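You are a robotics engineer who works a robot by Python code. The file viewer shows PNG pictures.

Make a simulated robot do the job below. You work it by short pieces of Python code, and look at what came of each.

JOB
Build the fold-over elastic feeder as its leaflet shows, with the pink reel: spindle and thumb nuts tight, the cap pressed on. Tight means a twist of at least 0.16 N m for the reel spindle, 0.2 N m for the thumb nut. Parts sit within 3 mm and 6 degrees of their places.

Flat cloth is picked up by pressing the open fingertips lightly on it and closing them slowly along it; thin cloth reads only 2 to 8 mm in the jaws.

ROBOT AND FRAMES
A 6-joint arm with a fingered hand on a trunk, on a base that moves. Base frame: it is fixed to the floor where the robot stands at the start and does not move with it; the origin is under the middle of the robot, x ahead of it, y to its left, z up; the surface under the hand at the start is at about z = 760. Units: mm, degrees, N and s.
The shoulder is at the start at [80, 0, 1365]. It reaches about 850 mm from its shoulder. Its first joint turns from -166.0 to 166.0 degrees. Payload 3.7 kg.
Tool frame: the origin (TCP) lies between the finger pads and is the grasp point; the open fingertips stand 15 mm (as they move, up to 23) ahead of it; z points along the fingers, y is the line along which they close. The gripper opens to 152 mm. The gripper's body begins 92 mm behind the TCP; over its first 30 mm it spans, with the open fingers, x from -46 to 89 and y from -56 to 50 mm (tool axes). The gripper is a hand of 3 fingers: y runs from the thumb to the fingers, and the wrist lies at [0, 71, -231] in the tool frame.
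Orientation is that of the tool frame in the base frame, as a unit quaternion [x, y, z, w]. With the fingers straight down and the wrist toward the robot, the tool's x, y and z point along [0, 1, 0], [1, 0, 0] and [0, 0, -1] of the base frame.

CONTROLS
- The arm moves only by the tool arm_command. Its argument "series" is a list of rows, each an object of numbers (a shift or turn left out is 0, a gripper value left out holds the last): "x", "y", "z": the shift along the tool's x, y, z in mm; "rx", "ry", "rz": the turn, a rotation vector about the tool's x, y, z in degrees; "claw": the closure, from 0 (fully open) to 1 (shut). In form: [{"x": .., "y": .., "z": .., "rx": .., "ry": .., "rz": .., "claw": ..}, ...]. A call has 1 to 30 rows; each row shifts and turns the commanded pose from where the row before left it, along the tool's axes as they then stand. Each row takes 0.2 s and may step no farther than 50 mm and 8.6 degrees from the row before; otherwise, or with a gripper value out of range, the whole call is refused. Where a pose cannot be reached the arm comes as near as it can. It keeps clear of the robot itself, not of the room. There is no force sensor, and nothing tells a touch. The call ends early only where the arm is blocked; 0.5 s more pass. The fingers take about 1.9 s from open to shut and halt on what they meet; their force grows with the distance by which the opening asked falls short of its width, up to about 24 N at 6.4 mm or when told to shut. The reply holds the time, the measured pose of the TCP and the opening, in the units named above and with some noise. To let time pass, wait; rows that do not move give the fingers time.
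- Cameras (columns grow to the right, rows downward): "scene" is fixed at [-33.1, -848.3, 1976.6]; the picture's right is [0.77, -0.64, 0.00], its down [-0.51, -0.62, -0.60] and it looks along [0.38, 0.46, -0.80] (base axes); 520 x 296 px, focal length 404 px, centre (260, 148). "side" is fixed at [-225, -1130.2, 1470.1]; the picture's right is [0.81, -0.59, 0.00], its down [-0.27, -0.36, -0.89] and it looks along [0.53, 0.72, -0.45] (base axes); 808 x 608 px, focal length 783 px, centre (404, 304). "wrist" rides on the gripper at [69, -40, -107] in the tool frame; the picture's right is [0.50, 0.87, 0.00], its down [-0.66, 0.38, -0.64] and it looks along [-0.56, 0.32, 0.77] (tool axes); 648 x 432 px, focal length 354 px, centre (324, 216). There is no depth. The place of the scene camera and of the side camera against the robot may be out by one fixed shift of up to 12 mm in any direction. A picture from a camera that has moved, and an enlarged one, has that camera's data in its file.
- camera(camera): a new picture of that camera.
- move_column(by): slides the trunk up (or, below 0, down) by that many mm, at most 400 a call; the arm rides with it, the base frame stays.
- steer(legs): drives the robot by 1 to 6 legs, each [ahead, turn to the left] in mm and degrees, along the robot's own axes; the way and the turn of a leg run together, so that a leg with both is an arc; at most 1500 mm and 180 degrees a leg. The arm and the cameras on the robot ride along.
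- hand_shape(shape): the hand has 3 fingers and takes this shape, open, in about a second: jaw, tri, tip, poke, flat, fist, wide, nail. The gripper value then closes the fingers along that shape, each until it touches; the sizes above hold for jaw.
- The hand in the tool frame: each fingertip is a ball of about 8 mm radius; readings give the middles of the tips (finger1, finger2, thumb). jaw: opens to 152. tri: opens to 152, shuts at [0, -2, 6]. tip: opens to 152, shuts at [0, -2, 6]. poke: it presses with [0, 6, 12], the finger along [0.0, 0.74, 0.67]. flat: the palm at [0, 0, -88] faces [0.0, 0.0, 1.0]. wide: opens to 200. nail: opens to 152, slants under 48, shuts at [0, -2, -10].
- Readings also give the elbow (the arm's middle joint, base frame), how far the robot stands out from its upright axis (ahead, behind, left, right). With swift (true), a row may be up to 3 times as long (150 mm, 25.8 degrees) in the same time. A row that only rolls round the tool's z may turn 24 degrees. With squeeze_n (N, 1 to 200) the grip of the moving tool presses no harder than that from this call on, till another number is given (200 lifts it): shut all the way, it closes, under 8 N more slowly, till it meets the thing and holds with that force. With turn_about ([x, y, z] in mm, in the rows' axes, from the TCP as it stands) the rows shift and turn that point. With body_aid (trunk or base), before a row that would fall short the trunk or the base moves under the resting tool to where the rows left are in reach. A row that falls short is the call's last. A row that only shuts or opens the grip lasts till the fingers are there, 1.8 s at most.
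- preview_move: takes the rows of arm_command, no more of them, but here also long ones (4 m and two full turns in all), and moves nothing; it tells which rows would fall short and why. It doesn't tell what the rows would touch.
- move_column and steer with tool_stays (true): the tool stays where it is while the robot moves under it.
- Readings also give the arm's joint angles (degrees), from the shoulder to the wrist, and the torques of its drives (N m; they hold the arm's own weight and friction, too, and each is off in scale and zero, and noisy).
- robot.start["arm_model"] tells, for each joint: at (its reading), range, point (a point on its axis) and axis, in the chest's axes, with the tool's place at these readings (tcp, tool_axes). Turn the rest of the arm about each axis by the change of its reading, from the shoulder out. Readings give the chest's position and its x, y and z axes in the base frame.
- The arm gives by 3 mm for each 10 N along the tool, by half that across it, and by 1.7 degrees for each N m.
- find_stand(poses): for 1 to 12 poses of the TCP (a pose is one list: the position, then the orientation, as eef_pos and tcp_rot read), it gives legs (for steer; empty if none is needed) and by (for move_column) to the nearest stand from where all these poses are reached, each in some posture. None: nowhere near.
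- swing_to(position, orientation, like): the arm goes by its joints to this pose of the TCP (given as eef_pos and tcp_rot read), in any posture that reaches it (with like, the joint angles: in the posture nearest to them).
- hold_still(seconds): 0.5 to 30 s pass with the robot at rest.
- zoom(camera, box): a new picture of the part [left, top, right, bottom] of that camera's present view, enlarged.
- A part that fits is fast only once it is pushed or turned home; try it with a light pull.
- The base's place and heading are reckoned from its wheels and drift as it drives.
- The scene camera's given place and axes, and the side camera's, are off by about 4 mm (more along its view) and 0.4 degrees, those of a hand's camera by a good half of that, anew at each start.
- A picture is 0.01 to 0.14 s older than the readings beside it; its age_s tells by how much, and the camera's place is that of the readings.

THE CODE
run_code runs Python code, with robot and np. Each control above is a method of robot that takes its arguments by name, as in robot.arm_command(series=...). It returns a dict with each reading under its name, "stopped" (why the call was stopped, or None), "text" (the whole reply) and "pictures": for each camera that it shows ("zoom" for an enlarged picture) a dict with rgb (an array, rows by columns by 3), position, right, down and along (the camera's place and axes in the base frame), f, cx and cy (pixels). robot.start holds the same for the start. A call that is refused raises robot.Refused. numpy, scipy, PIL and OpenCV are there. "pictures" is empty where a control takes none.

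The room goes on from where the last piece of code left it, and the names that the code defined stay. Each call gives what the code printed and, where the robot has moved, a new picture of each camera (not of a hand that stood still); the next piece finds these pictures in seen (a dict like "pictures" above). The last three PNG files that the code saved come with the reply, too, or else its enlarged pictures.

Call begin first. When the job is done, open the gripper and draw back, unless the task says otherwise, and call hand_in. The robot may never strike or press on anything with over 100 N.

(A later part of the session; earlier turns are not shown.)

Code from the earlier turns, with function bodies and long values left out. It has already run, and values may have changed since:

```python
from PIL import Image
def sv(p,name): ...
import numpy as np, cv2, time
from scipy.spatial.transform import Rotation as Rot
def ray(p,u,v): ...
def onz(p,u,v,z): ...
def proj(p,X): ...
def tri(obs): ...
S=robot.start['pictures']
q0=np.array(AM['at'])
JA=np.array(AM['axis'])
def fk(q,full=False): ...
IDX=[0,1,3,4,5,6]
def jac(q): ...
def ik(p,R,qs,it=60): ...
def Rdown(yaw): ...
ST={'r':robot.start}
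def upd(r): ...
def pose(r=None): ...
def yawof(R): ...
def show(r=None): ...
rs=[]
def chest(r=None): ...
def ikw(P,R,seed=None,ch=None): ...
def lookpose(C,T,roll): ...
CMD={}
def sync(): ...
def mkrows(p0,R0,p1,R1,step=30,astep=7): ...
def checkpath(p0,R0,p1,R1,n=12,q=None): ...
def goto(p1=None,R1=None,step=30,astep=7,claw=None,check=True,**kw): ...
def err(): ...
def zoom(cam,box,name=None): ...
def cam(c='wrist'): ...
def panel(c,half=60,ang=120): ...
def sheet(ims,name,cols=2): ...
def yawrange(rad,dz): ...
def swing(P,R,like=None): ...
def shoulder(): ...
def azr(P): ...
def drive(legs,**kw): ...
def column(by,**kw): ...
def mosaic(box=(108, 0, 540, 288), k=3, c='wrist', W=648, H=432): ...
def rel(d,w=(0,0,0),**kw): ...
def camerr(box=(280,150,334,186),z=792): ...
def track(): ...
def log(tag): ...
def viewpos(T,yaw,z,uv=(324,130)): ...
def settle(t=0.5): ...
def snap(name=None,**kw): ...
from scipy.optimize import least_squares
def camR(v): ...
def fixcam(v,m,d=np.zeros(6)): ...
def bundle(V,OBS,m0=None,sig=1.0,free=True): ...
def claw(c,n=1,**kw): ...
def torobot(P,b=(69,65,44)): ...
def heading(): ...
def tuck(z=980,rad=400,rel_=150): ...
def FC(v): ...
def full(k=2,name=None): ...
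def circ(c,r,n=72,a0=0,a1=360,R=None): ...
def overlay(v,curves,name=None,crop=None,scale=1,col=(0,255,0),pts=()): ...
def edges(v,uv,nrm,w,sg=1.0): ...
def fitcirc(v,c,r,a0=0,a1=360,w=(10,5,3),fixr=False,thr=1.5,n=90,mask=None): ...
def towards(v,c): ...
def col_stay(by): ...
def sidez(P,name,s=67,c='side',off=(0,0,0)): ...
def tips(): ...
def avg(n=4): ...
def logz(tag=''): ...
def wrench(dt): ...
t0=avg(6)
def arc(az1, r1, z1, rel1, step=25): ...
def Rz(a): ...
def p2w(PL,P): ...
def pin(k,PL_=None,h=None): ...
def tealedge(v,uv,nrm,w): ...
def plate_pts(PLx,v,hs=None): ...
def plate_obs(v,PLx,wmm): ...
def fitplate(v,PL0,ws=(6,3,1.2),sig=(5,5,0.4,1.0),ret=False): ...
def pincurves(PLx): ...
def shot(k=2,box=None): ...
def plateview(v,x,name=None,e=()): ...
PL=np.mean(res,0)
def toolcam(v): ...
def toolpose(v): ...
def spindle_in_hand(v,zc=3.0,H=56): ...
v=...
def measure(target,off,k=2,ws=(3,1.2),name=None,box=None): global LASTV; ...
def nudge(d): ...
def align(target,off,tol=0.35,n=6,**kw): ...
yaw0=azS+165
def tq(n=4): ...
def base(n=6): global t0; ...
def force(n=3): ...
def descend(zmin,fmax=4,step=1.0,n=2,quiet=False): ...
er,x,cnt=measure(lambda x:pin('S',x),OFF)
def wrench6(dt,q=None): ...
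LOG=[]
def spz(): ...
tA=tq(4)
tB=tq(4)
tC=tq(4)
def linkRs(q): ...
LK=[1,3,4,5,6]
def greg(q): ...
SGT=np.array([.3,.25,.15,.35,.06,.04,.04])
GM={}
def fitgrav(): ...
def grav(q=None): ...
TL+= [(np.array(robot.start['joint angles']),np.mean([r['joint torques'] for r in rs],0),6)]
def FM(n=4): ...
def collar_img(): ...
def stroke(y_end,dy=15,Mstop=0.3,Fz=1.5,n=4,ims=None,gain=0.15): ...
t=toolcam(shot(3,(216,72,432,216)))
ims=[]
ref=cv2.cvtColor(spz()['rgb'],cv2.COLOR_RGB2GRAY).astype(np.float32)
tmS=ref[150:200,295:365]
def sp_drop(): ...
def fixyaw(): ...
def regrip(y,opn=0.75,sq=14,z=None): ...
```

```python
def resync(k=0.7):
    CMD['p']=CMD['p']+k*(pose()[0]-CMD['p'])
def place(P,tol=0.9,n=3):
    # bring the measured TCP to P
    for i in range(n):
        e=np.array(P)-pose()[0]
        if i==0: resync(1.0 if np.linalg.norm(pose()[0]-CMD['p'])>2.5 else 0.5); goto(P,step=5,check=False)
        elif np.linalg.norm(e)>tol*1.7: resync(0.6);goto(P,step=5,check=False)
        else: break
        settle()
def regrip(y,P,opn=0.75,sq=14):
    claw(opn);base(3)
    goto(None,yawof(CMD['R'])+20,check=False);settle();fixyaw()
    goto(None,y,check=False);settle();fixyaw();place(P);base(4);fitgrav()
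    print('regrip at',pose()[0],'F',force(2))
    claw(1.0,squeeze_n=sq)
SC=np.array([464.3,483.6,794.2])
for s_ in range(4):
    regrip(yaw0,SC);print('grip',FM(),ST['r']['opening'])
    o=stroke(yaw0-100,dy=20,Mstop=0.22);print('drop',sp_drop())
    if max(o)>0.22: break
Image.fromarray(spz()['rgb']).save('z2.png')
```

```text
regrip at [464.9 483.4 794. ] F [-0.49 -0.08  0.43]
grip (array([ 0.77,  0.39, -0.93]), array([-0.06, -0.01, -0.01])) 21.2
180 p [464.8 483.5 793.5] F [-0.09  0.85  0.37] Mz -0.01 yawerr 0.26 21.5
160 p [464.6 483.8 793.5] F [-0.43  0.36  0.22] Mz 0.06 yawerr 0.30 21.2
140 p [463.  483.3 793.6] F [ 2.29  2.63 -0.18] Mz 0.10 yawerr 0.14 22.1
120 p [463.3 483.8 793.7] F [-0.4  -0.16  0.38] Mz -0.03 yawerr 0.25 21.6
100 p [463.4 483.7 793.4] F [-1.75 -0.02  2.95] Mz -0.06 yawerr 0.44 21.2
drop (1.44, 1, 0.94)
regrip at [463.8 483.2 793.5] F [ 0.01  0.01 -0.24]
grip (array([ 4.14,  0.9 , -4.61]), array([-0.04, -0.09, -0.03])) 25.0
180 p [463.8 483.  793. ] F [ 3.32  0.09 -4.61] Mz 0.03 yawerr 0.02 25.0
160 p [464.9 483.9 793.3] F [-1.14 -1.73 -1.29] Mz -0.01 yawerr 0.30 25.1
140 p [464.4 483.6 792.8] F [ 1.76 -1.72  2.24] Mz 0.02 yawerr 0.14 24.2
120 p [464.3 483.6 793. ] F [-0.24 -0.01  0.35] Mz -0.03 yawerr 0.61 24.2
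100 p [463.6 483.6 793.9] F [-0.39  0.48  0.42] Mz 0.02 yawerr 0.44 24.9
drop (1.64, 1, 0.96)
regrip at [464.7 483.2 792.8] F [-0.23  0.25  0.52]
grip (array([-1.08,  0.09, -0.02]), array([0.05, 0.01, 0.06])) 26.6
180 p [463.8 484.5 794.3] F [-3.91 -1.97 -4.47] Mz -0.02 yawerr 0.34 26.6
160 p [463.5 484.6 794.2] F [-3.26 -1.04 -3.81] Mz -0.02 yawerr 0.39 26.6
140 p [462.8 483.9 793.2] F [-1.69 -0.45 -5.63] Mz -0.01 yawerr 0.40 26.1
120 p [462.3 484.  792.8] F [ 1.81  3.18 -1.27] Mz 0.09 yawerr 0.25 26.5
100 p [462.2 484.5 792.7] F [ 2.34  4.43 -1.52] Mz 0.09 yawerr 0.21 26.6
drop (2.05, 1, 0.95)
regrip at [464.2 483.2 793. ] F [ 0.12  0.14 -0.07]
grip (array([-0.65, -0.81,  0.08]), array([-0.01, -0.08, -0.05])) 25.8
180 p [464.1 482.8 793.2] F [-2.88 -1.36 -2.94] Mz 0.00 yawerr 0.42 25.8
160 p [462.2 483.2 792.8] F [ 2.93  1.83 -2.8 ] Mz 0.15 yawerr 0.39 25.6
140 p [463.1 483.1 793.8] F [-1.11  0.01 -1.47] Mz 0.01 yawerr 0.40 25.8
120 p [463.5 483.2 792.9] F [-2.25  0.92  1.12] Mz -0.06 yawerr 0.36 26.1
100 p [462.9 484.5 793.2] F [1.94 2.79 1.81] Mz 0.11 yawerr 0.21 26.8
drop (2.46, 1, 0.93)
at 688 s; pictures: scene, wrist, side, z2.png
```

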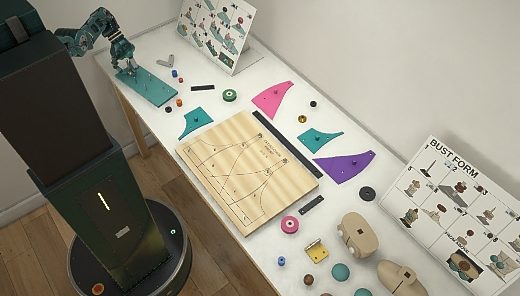

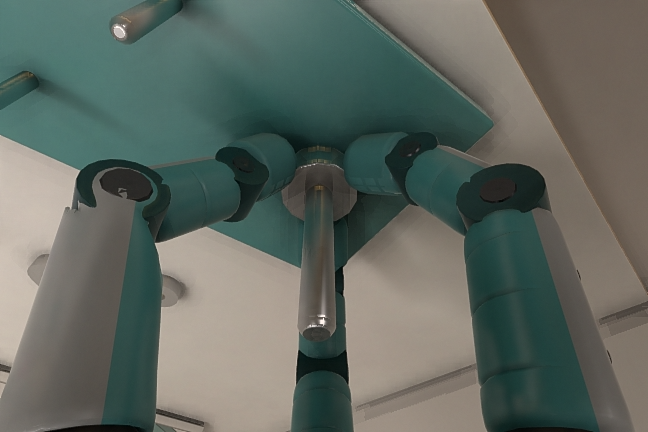

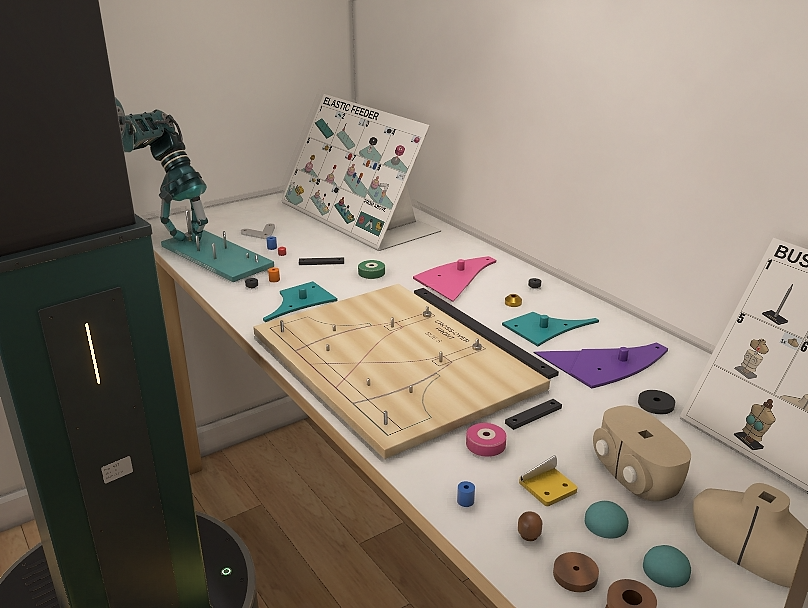

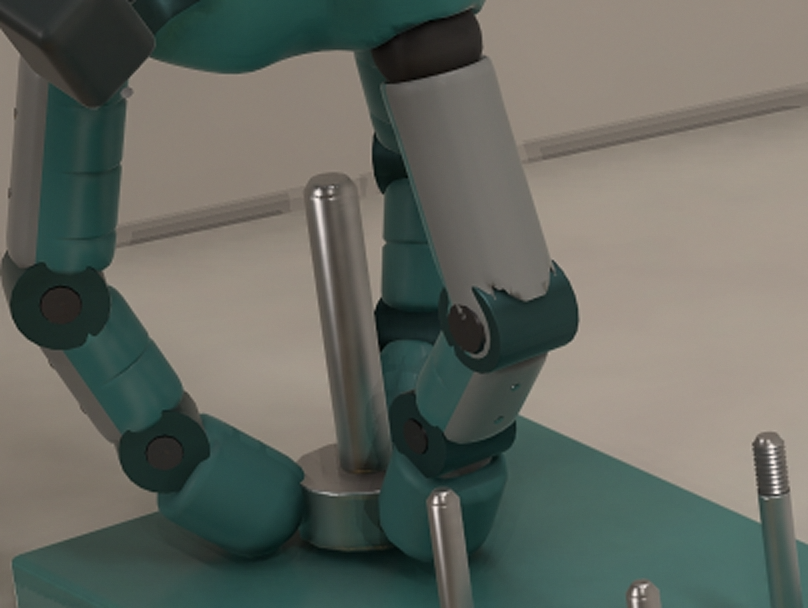

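```python
SC=np.array([464.1,483.5,793.6])
for s_ in range(4):
    regrip(yaw0,SC);print('grip',FM(),ST['r']['opening'])
    ims=[collar_img()];o=stroke(yaw0-100,dy=12.5,Mstop=0.24,ims=ims,Fz=0.5);print('drop',sp_drop())
    if max(o)>0.2: break
sheet(ims,'z1.png',3)
Image.fromarray(spz()['rgb']).save('z2.png')
```

```text
regrip at [464.  483.2 792.6] F [-0.25  0.15 -0.05]
grip (array([ 3.78,  1.73, -1.13]), array([-0.02, -0.01,  0.03])) 21.4
187 p [465.8 482.9 793.5] F [ 4.01  1.97 -2.96] Mz 0.10 yawerr 0.55 21.4
175 p [464.3 483.5 792.1] F [-0.34  0.38  0.57] Mz 0.02 yawerr 0.24 22.6
162 p [464.4 483.4 792.5] F [-0.7  -0.61 -1.62] Mz -0.00 yawerr 0.76 21.7
150 p [464.2 483.4 792.1] F [-0.15 -0.41  0.43] Mz 0.02 yawerr 0.44 22.2
137 p [463.9 483.4 792.2] F [ 1.25 -2.19  0.45] Mz 0.00 yawerr 0.23 21.1
125 p [464.  483.  792.2] F [-1.   -0.24  0.82] Mz 0.05 yawerr 0.73 21.2
112 p [463.9 482.9 792.8] F [-0.65 -1.32  0.41] Mz -0.01 yawerr 0.44 21.8
100 p [463.5 482.8 792.8] F [ 0.72 -2.08  0.91] Mz 0.05 yawerr 0.67 21.5
drop (2.87, 2, 0.96)
regrip at [463.8 483.8 794.9] F [ 0.51  0.21 -0.74]
grip (array([ 1.34,  1.77, -1.45]), array([0.06, 0.03, 0.05])) 25.5
187 p [464.2 484.6 793.8] F [ 2.87  2.8  -1.26] Mz 0.14 yawerr 0.55 24.2
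175 p [464.  484.7 793.9] F [-1.89  0.84  0.52] Mz 0.02 yawerr 0.56 24.8
162 p [464.3 484.7 793.8] F [-0.6   0.23  0.56] Mz -0.05 yawerr 0.12 25.5
150 p [464.1 484.4 793.6] F [ 4.06  3.08 -0.99] Mz 0.14 yawerr 0.34 25.4
137 p [464.4 485.  793.4] F [-0.47 -2.36  2.96] Mz -0.08 yawerr 0.75 25.0
125 p [465.2 484.5 793.1] F [ 0.11 -0.38  0.22] Mz -0.03 yawerr 0.37 24.8
112 p [465.1 484.8 792.8] F [ 1.47 -1.89  1.51] Mz 0.07 yawerr 0.44 24.5
100 p [465.3 484.1 793.3] F [-1.09  0.22 -2.19] Mz -0.02 yawerr 0.44 24.6
drop (3.29, 2, 0.93)
regrip at [464.5 484.1 792.8] F [-0.15 -0.11  0.39]
grip (array([ 0.2 ,  0.48, -1.  ]), array([ 0.07, -0.01,  0.04])) 24.1
187 p [464.3 484.3 792.4] F [ 0.25 -0.76 -0.39] Mz -0.01 yawerr 0.39 24.5
175 p [464.4 483.9 792.5] F [ 0.42  0.92 -0.11] Mz 0.02 yawerr 0.56 23.6
162 p [464.5 483.9 792.7] F [-1.33 -0.39 -1.77] Mz -0.00 yawerr 0.44 24.2
150 p [464.9 483.9 793. ] F [ 1.5  -1.84 -2.  ] Mz 0.03 yawerr -0.07 24.6
137 p [465.  483.9 792.7] F [ 0.94 -1.94  0.56] Mz -0.01 yawerr 0.38 24.7
125 p [465.3 483.5 793. ] F [-0.31 -0.57  0.71] Mz 0.04 yawerr 0.37 24.1
112 p [465.4 483.  793.1] F [0.05 0.01 0.58] Mz 0.05 yawerr 0.44 24.1
100 p [465.3 482.9 792.9] F [ 0.24  1.07 -0.22] Mz 0.05 yawerr 0.56 24.9
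drop (3.49, 2, 0.92)
regrip at [465.1 483.4 792.6] F [-0.03 -0.2   0.3 ]
grip (array([ 0.27,  0.74, -0.36]), array([ 0.04, -0.02,  0.05])) 23.8
187 p [465.3 483.7 792.3] F [0.93 0.56 0.11] Mz 0.06 yawerr 0.22 22.9
175 p [464.2 484.6 792.4] F [ 3.76  1.91 -1.91] Mz 0.12 yawerr 0.24 23.1
162 p [464.5 484.4 792.2] F [ 3.98  3.41 -1.06] Mz 0.13 yawerr 0.44 23.3
150 p [465.3 484.7 791.9] F [0.23 0.21 0.61] Mz -0.04 yawerr 0.34 23.9
137 p [465.5 484.5 791.8] F [-0.08 -0.21  0.34] Mz -0.06 yawerr 0.38 23.7
125 p [465.3 484.4 792. ] F [-0.31 -0.02  0.65] Mz -0.01 yawerr 0.37 23.1
112 p [465.3 484.4 792.1] F [-0.28 -0.05  0.44] Mz 0.02 yawerr 0.33 22.8
100 p [466.1 483.7 791.8] F [-1.65 -1.57  3.5 ] Mz -0.09 yawerr 0.21 24.3
drop (3.9, 2, 0.93)
at 872 s; pictures: scene, wrist, side, z1.png, z2.png
```

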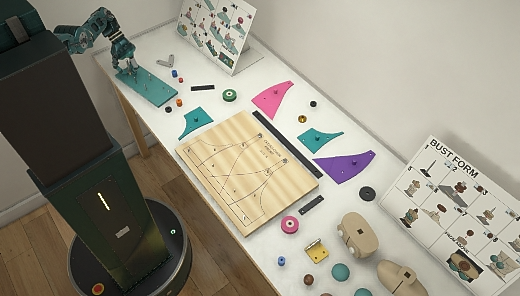

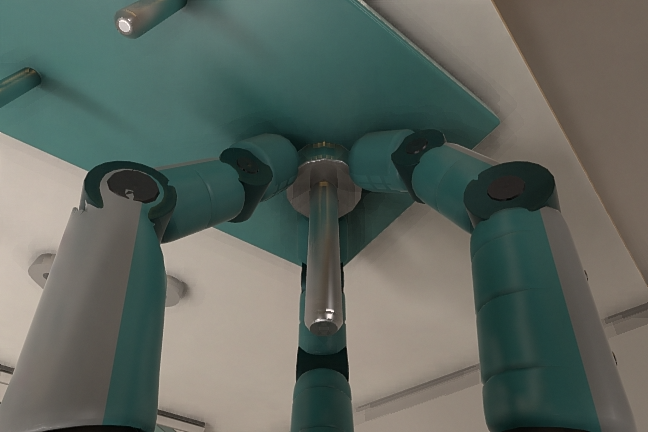

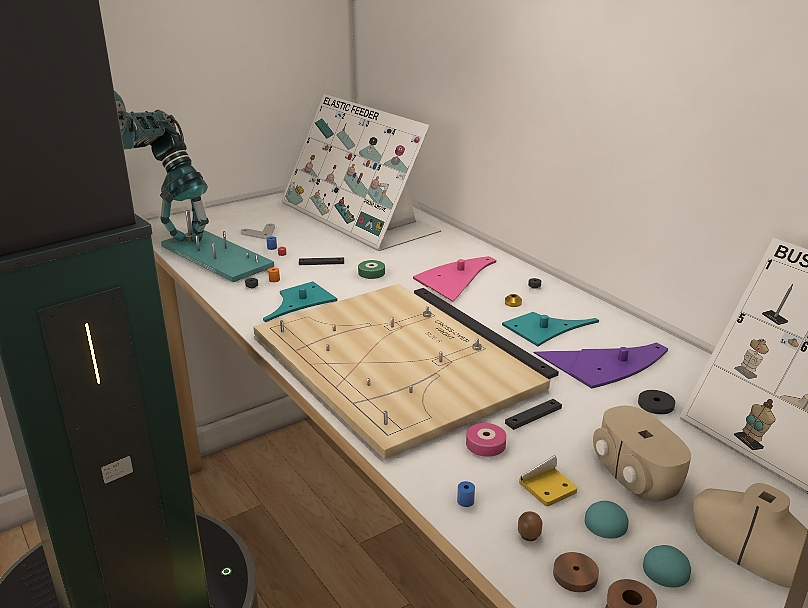

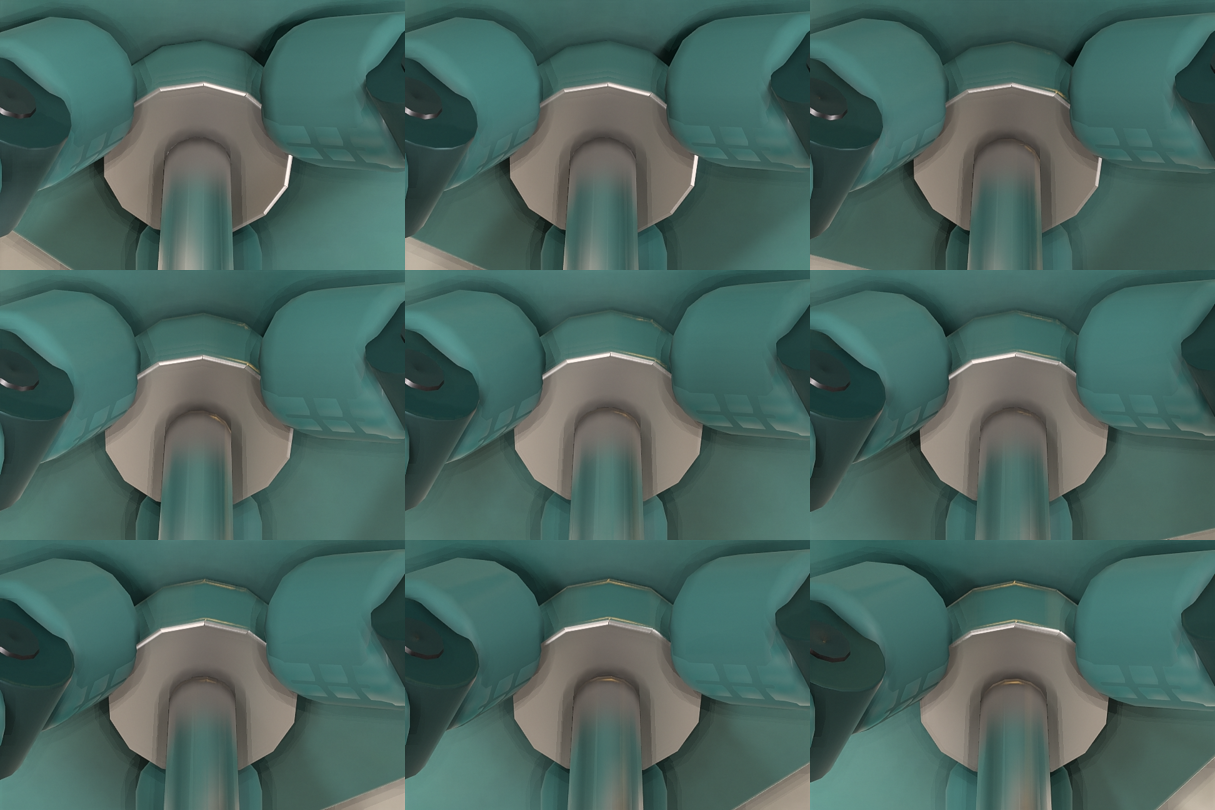

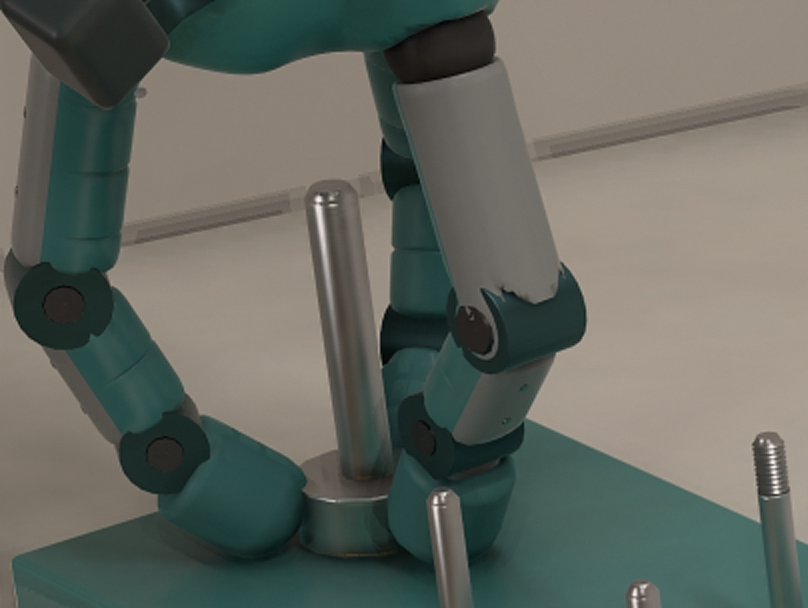

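```python
SC=np.array([464.8,483.9,792.8])
for s_ in range(3):
    regrip(yaw0,SC);print('grip',FM(),ST['r']['opening'])
    ims=[collar_img()];o=stroke(yaw0-100,dy=10,Mstop=0.26,ims=ims,Fz=0.5);print('drop',sp_drop())
    if max(o)>0.2: break
sheet(ims,'z1.png',4)
Image.fromarray(spz()['rgb']).save('z2.png')
```

```text
regrip at [465.2 486.  792. ] F [-0.05 -0.22  0.11]
grip (array([ 2.27, -0.24, -0.79]), array([-0.03, -0.09, -0.04])) 22.9
190 p [466.6 486.  792. ] F [ 3.63  2.06 -0.65] Mz 0.08 yawerr 0.32 22.3
180 p [466.7 485.8 792. ] F [ 3.16  2.49 -0.15] Mz 0.13 yawerr 0.34 22.2
170 p [466.1 484.3 792.1] F [-0.53 -0.85 -1.13] Mz 0.02 yawerr 0.37 22.3
160 p [466.1 484.3 791.9] F [ 0.52 -1.93  0.29] Mz -0.03 yawerr 0.39 22.7
150 p [466.3 483.9 791.8] F [ 0.01 -0.36  0.23] Mz -0.03 yawerr 0.50 22.7
140 p [466.2 483.8 791.6] F [ 0.31 -2.21  2.83] Mz -0.00 yawerr 0.25 22.8
130 p [465.5 483.6 792.4] F [ 2.15 -1.74 -1.04] Mz 0.08 yawerr 0.33 23.2
120 p [465.5 483.3 792.4] F [ 1.92 -1.81  0.51] Mz 0.11 yawerr 0.14 22.8
110 p [465.3 483.8 792.6] F [-0.55 -2.61  2.44] Mz 0.00 yawerr 0.38 22.8
100 p [465.2 483.8 792.6] F [-1.9  -3.5   1.16] Mz -0.01 yawerr 0.21 22.7
drop (4.11, 2, 0.91)
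regrip at [464.7 484.5 793. ] F [-0.49 -0.05  0.83]
grip (array([ 0.19, -0.07, -0.29]), array([ 0.07, -0.13,  0.  ])) 24.3
190 p [465.9 482.7 792.3] F [-0.25  0.19 -0.18] Mz -0.01 yawerr 0.16 24.5
180 p [465.7 482.5 792.3] F [-0.85 -0.38  0.68] Mz 0.02 yawerr 0.59 24.4
170 p [464.5 482.5 793.2] F [ 2.21  1.04 -2.12] Mz 0.11 yawerr 0.78 24.2
160 p [463.7 482.7 792.5] F [-1.03 -0.69  2.28] Mz 0.03 yawerr 0.55 25.0
150 p [463.3 482.4 792.5] F [-3.1  -1.9   0.86] Mz 0.05 yawerr 0.60 24.9
140 p [463.8 482.4 792.4] F [-1.1   0.01  0.02] Mz 0.22 yawerr 0.65 24.4
130 p [463.7 482.9 792.3] F [-4.17 -0.76  1.23] Mz 0.17 yawerr 0.84 25.1
120 p [465.8 482.2 792.2] F [ 1.72 -2.18 -2.24] Mz 0.26 yawerr 0.72 25.3
110 p [465.2 480.3 792.9] F [ 0.09 -2.75  0.1 ] Mz 0.40 yawerr 0.96 25.2
drop (4.52, 3, 0.39)
at 994 s; pictures: scene, wrist, side, z1.png, z2.png
```

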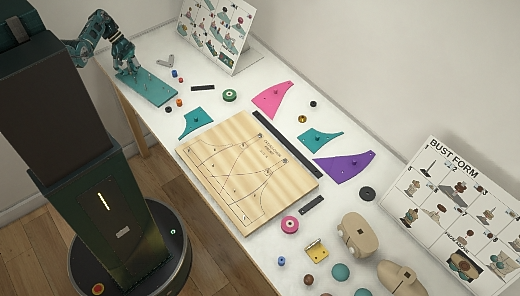

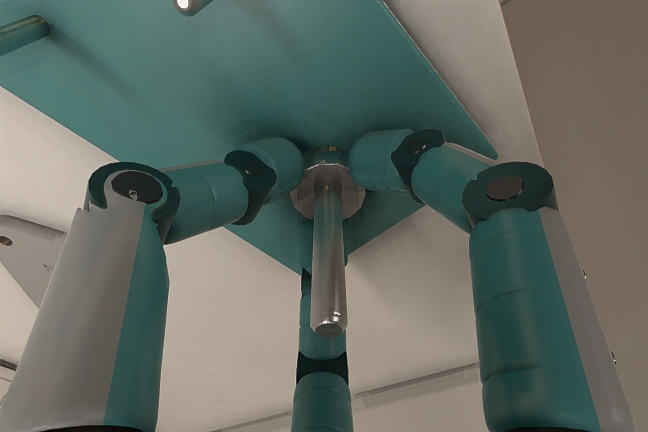

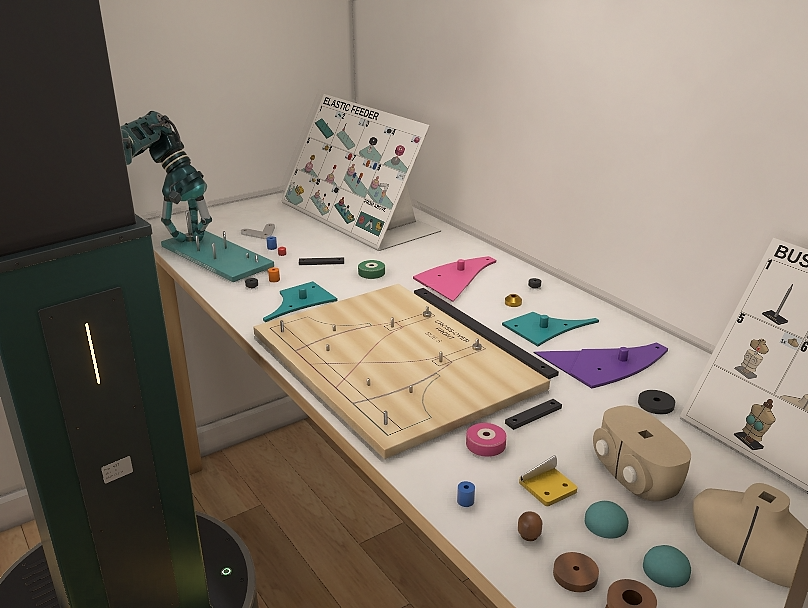

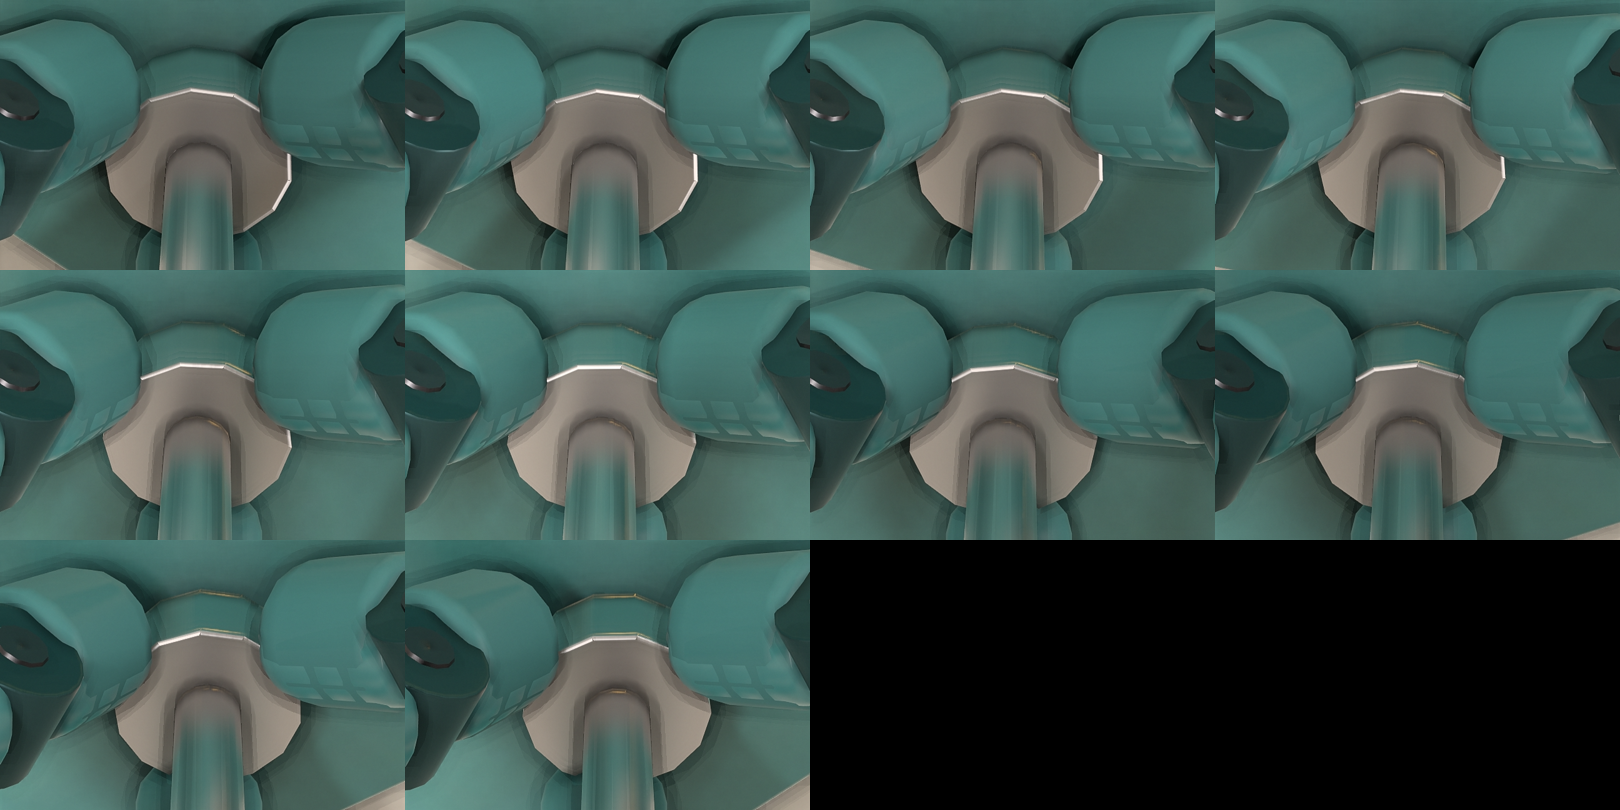

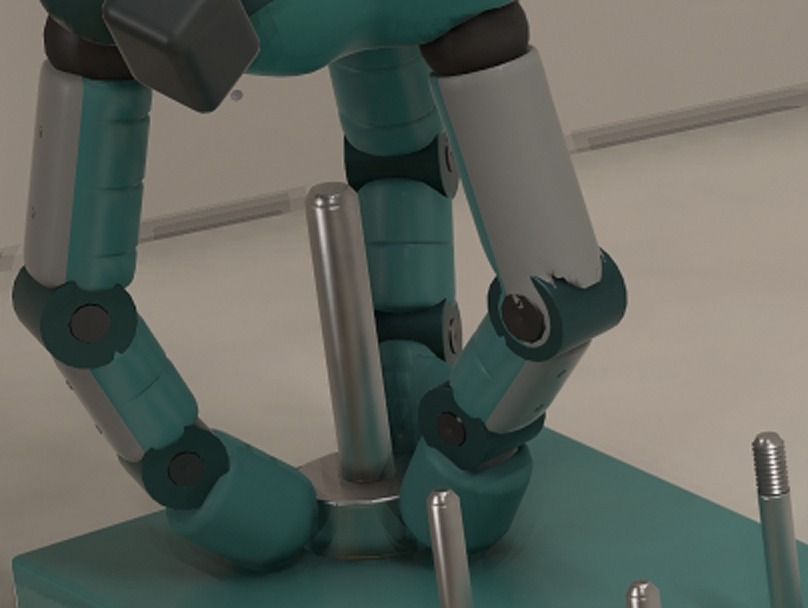

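```python
tA=tq(20);eA=err();claw(0.72);base(20);print(wrench6(tA-t0),eA,err())
q=np.array(ST['r']['joint angles']);p,R,J=jac(q);J=J.copy();J[:3]/=1000;print('exact',np.linalg.solve(-J.T,(tA-t0)[IDX]))
place(SC+[0,0,1]);goto(CMD['p']+[0,0,100],step=10);settle()
Image.fromarray(spz()['rgb']).save('z2.png');print(sp_drop())
v=shot();x,cnt,e=fitplate(v,PL,ret=True);print(x,cnt);overlay(v,pincurves(x)+[circ(pin('S',x,12),14),circ(pin('S',x,70),4)],'z1.png')
```

```text
(array([ 0.14, -2.67,  0.35]), array([-0.09, -0.1 ,  0.37])) (array([ 1.36, -2.9 ,  0.73]), array([ 0.32, -0.53,  0.96])) (array([-0.14, -1.  , -0.17]), array([ 0.44, -0.51,  0.27]))
exact [-2.59 -0.12  0.34 -0.13  0.1   0.37]
Traceback (most recent call last):
  File "code51", line 4, in <module>
    place(SC+[0,0,1]);goto(CMD['p']+[0,0,100],step=10);settle()
                      ~~~~^^^^^^^^^^^^^^^^^^^^^^^^^^^^
  File "code7", line 29, in goto
    if 'would fall short' in t: raise RuntimeError(t)
                                ^^^^^^^^^^^^^^^^^^^^^
RuntimeError: would fall short: row 2 (row 2: joint 5 at its end (1 is at the shoulder); short by 13.0 mm and 0.0 degrees; the last pose is in reach with the trunk moved by 50.0 mm; with body_aid the robot looks for a place from which the rows are in reach)
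fingertips at the last pose, as now bent (base frame): [[437.0, 489.0, 887.0], [484.0, 507.0, 888.0], [475.0, 457.0, 887.0]]
at 1018 s; pictures: scene, wrist, side
```

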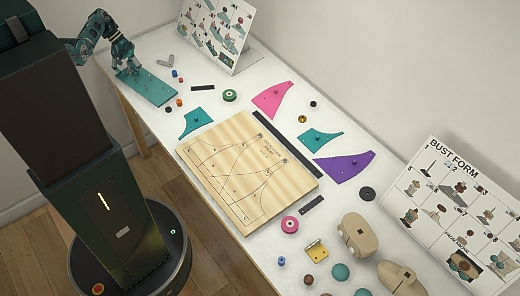

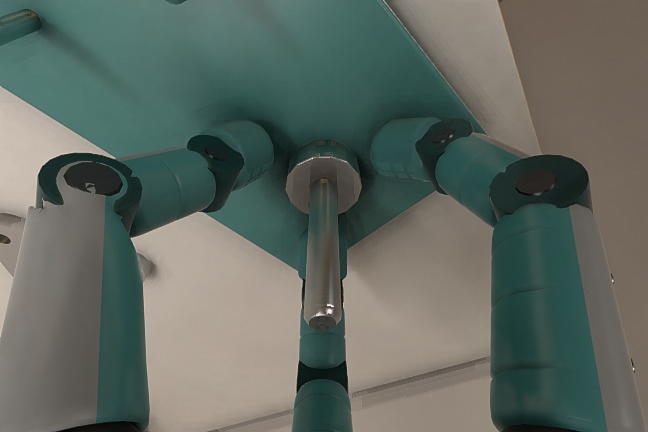

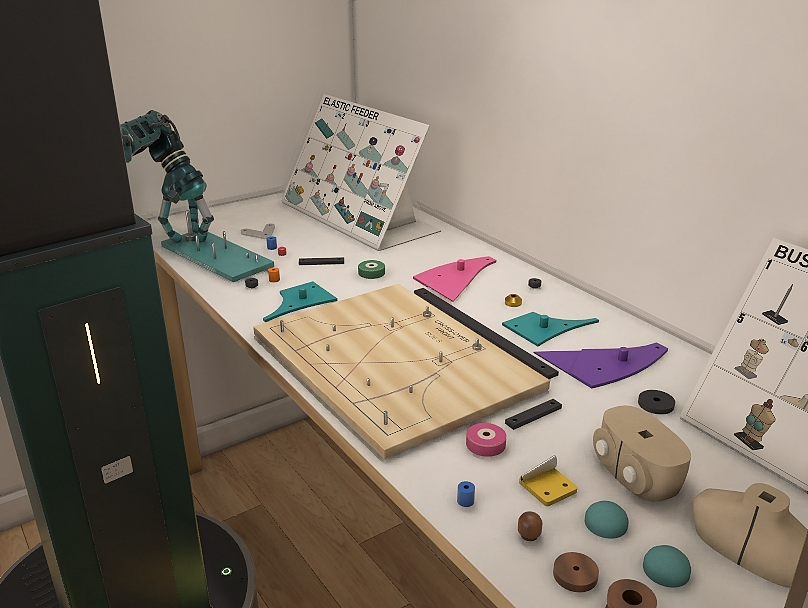

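```python
def relevel(y=None):
    p,R=pose(); y=yawof(CMD['R']) if y is None else y; CMD['R']=R; goto(None,y,check=False)
relevel(150)
goto(CMD['p']+[0,0,100],step=10);settle();print(err())
Image.fromarray(spz()['rgb']).save('z2.png');print(sp_drop())
goto(CMD['p']+[15,-35,0],160)
v=shot();x,cnt,e=fitplate(v,PL,ret=True);print(x,cnt);overlay(v,pincurves(x)+[circ(pin('S',x,12),14),circ(pin('S',x,70),4)],'z1.png')
```

```text
(array([-0.1,  0.5, -0.8]), array([-0.21,  0.14, -0.16]))
(4.31, 3, 0.85)
[473.73 385.3  778.19 -84.61] {(0, 1): 36, (0, -1): 34, (-1, 0): 50}
at 1024 s; pictures: scene, wrist, side, z2.png, z1.png
```

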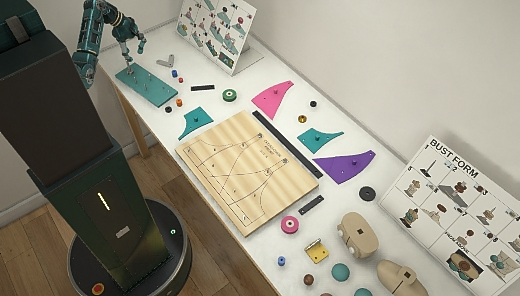

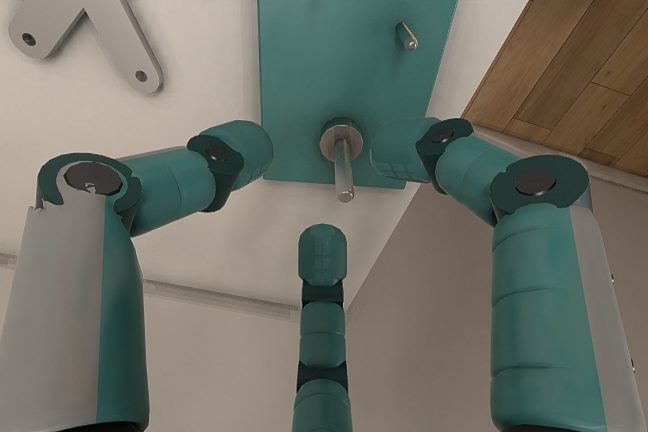

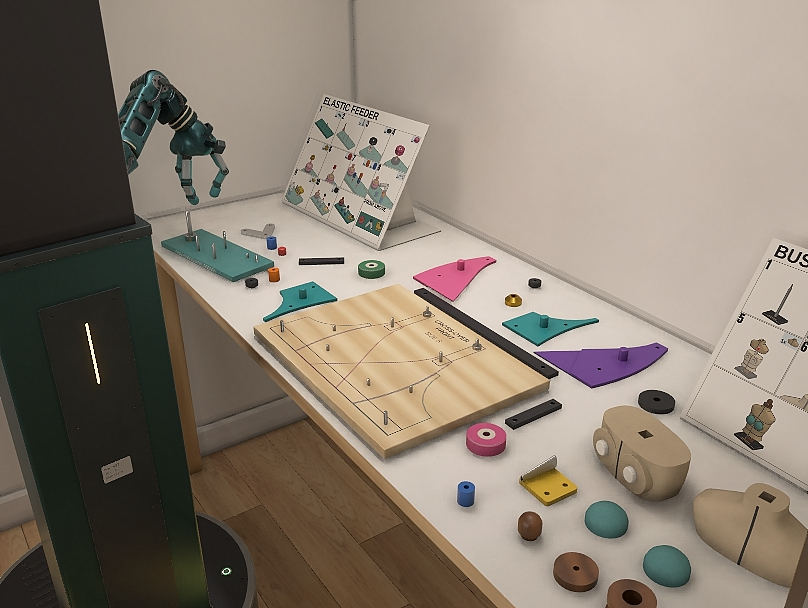

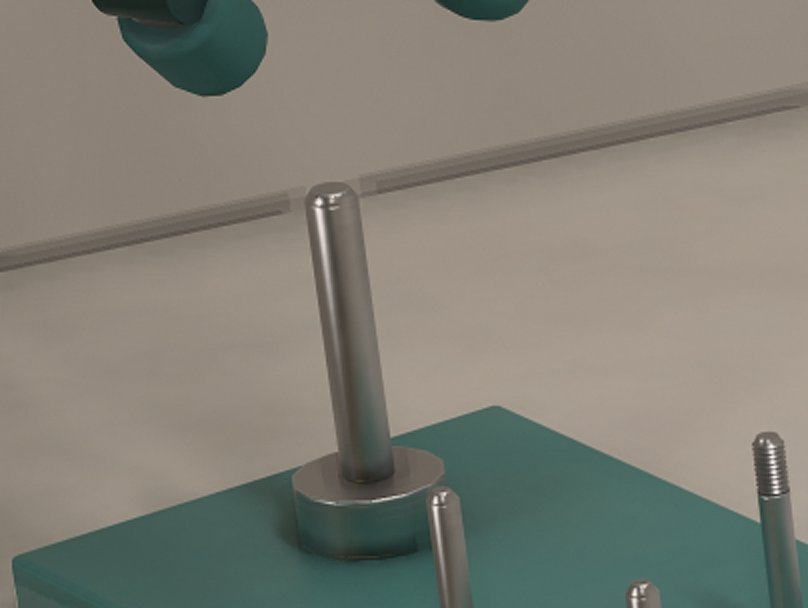

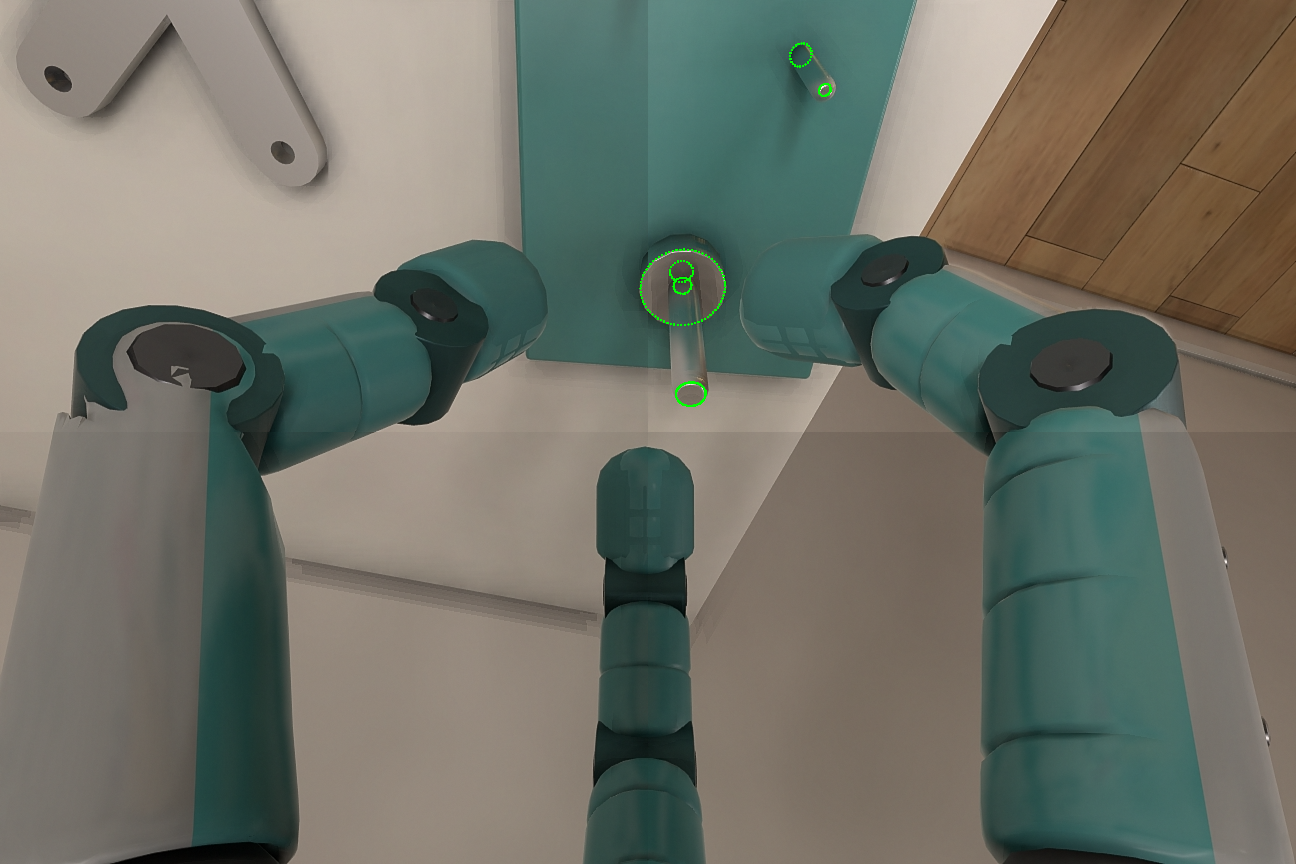

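```python
PLT=np.array([389.9,411.0,778,-79.8])
NAV={}
def odom(): return np.array(ST['r']['robot x, y, heading'],float)
def nav_reset(PLo):
    o=odom();d=PLT[3]-PLo[3];P=Rz(d)@np.r_[o[:2]-PLo[:2],0]+np.r_[PLT[:2],0];NAV['T']=np.r_[P[:2],o[2]+d];print('true pose',NAV['T'])
def wrap(a): return (a+180)%360-180
def leg(ahead=0,turn=0):
    o0=odom();r=upd(robot.steer(legs=[[float(ahead),float(turn)]]));settle();sync();CMD['R']=Rdown(yawof(CMD['R'])) if CMD['R'][2,2]<-0.999 else CMD['R']
    o1=odom();T=NAV['T'];d=Rz(T[2]-o0[2])@np.r_[o1[:2]-o0[:2],0];NAV['T']=np.r_[T[:2]+d[:2],T[2]+1.04*wrap(o1[2]-o0[2])];print('odom',o1,'true',NAV['T'])
def t2o(P):
    T=NAV['T'];o=odom();Q=Rz(o[2]-T[2])@np.r_[np.array(P[:2])-T[:2],0]+np.r_[o[:2],0];return np.r_[Q[:2],P[2] if len(P)>2 else 0]
def turn_to(h,tol=2.0):
    for i in range(3):
        e=wrap(h-NAV['T'][2])
        if abs(e)<tol: break
        leg(0,e)
def lane_y(y):
    T=NAV['T'];leg((y-T[1])/np.sin(np.radians(T[2])),0)
PL=np.array([474.2,385.5,778,-84.62]);nav_reset(PL)
print(tri([(S['side'],187.5,211),(seen['scene'],132,67)]),p2w(PLT,[-98,0,70]))
column(60);CMD['R']=Rdown(yawof(CMD['R']))
arc(42,440,960,140)
lane_y(-340);turn_to(0)
```

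```text
true pose [-20.86 104.    93.12]
(array([346.31, 424.17, 887.21]), [7.71, 7.71]) [372.55 507.45 848.  ]
odom [  26.7 -321.7   89. ] true [   3.41 -331.3    93.85]
odom [  30.4 -319.8   -1.8] true [   6.93 -329.09   -0.58]
at 1034 s; pictures: scene, wrist, side
```

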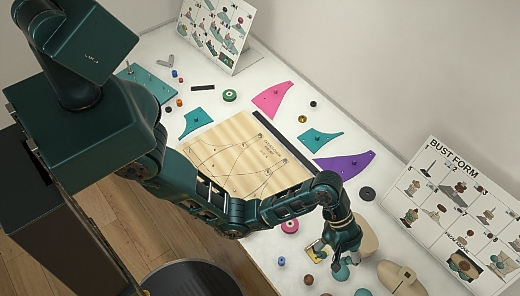

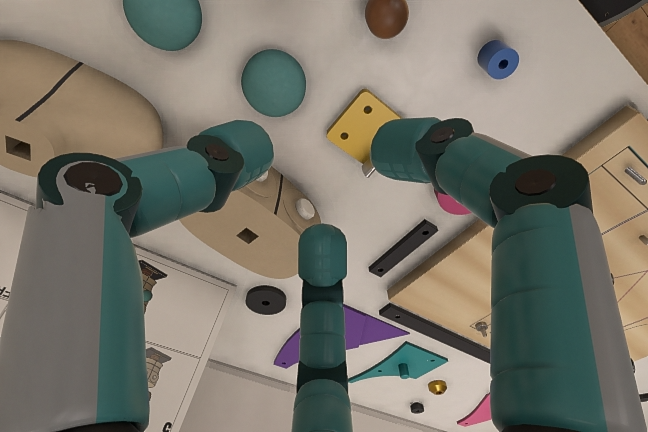

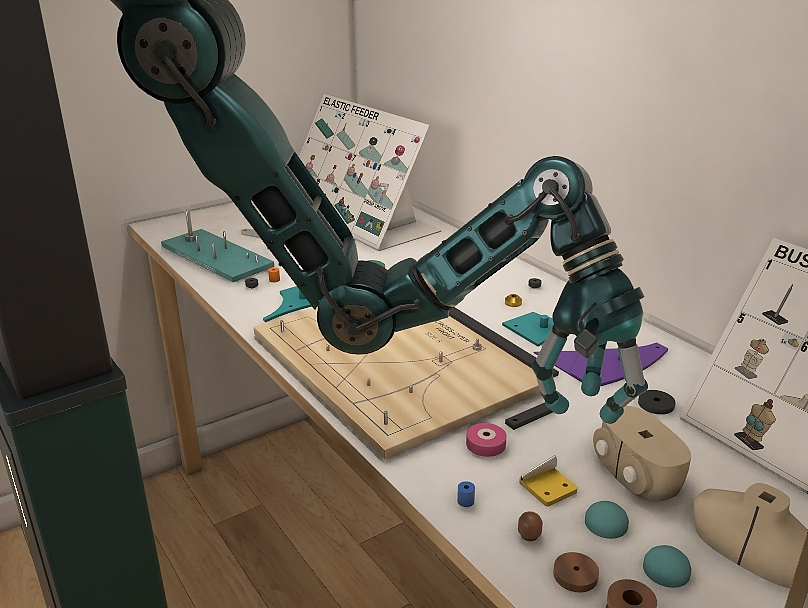

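```python
v=shot();print('disc',onz(v,531,592,772),t2o([700,-537]),'blue',onz(v,1006,128,786),t2o([317,-526]))
arc(-22,420,950,120)
leg(150,0)
Dk=t2o([700,-537,772]);az_,r_=azr(Dk);print(Dk,az_,r_)
goto(Dk+[-40,10,130],az_+115,step=25);D1=shot();sv(D1,'z1.png')
goto(Dk+[-5,25,110],az_+85,step=25);D2=shot();sv(D2,'z2.png');show()
```

```text
disc [ 706.39 -551.47  772.  ] [ 718.9  -542.37    0.  ] blue [ 332.41 -530.8   786.  ] [ 336.22 -523.24    0.  ]
odom [ 176.9 -327.2   -1.6] true [ 153.56 -333.38   -0.38]
[ 718.87 -542.44  772.  ] -24.849199699554752 509.0295969437167
t 1042.9 p [ 714.3 -517.9  883.3] yaw 60.2 z [ -0.3   0.2 -57.3] open 43.7 q [13.1, 40.4, 0.0, 59.7, -40.6, -107.7, -85.2] base [176.9, -327.2, -1.6] chest [174.7, -326.5, 1339.5]
at 1043 s; pictures: scene, wrist, side, z1.png, z2.png
```

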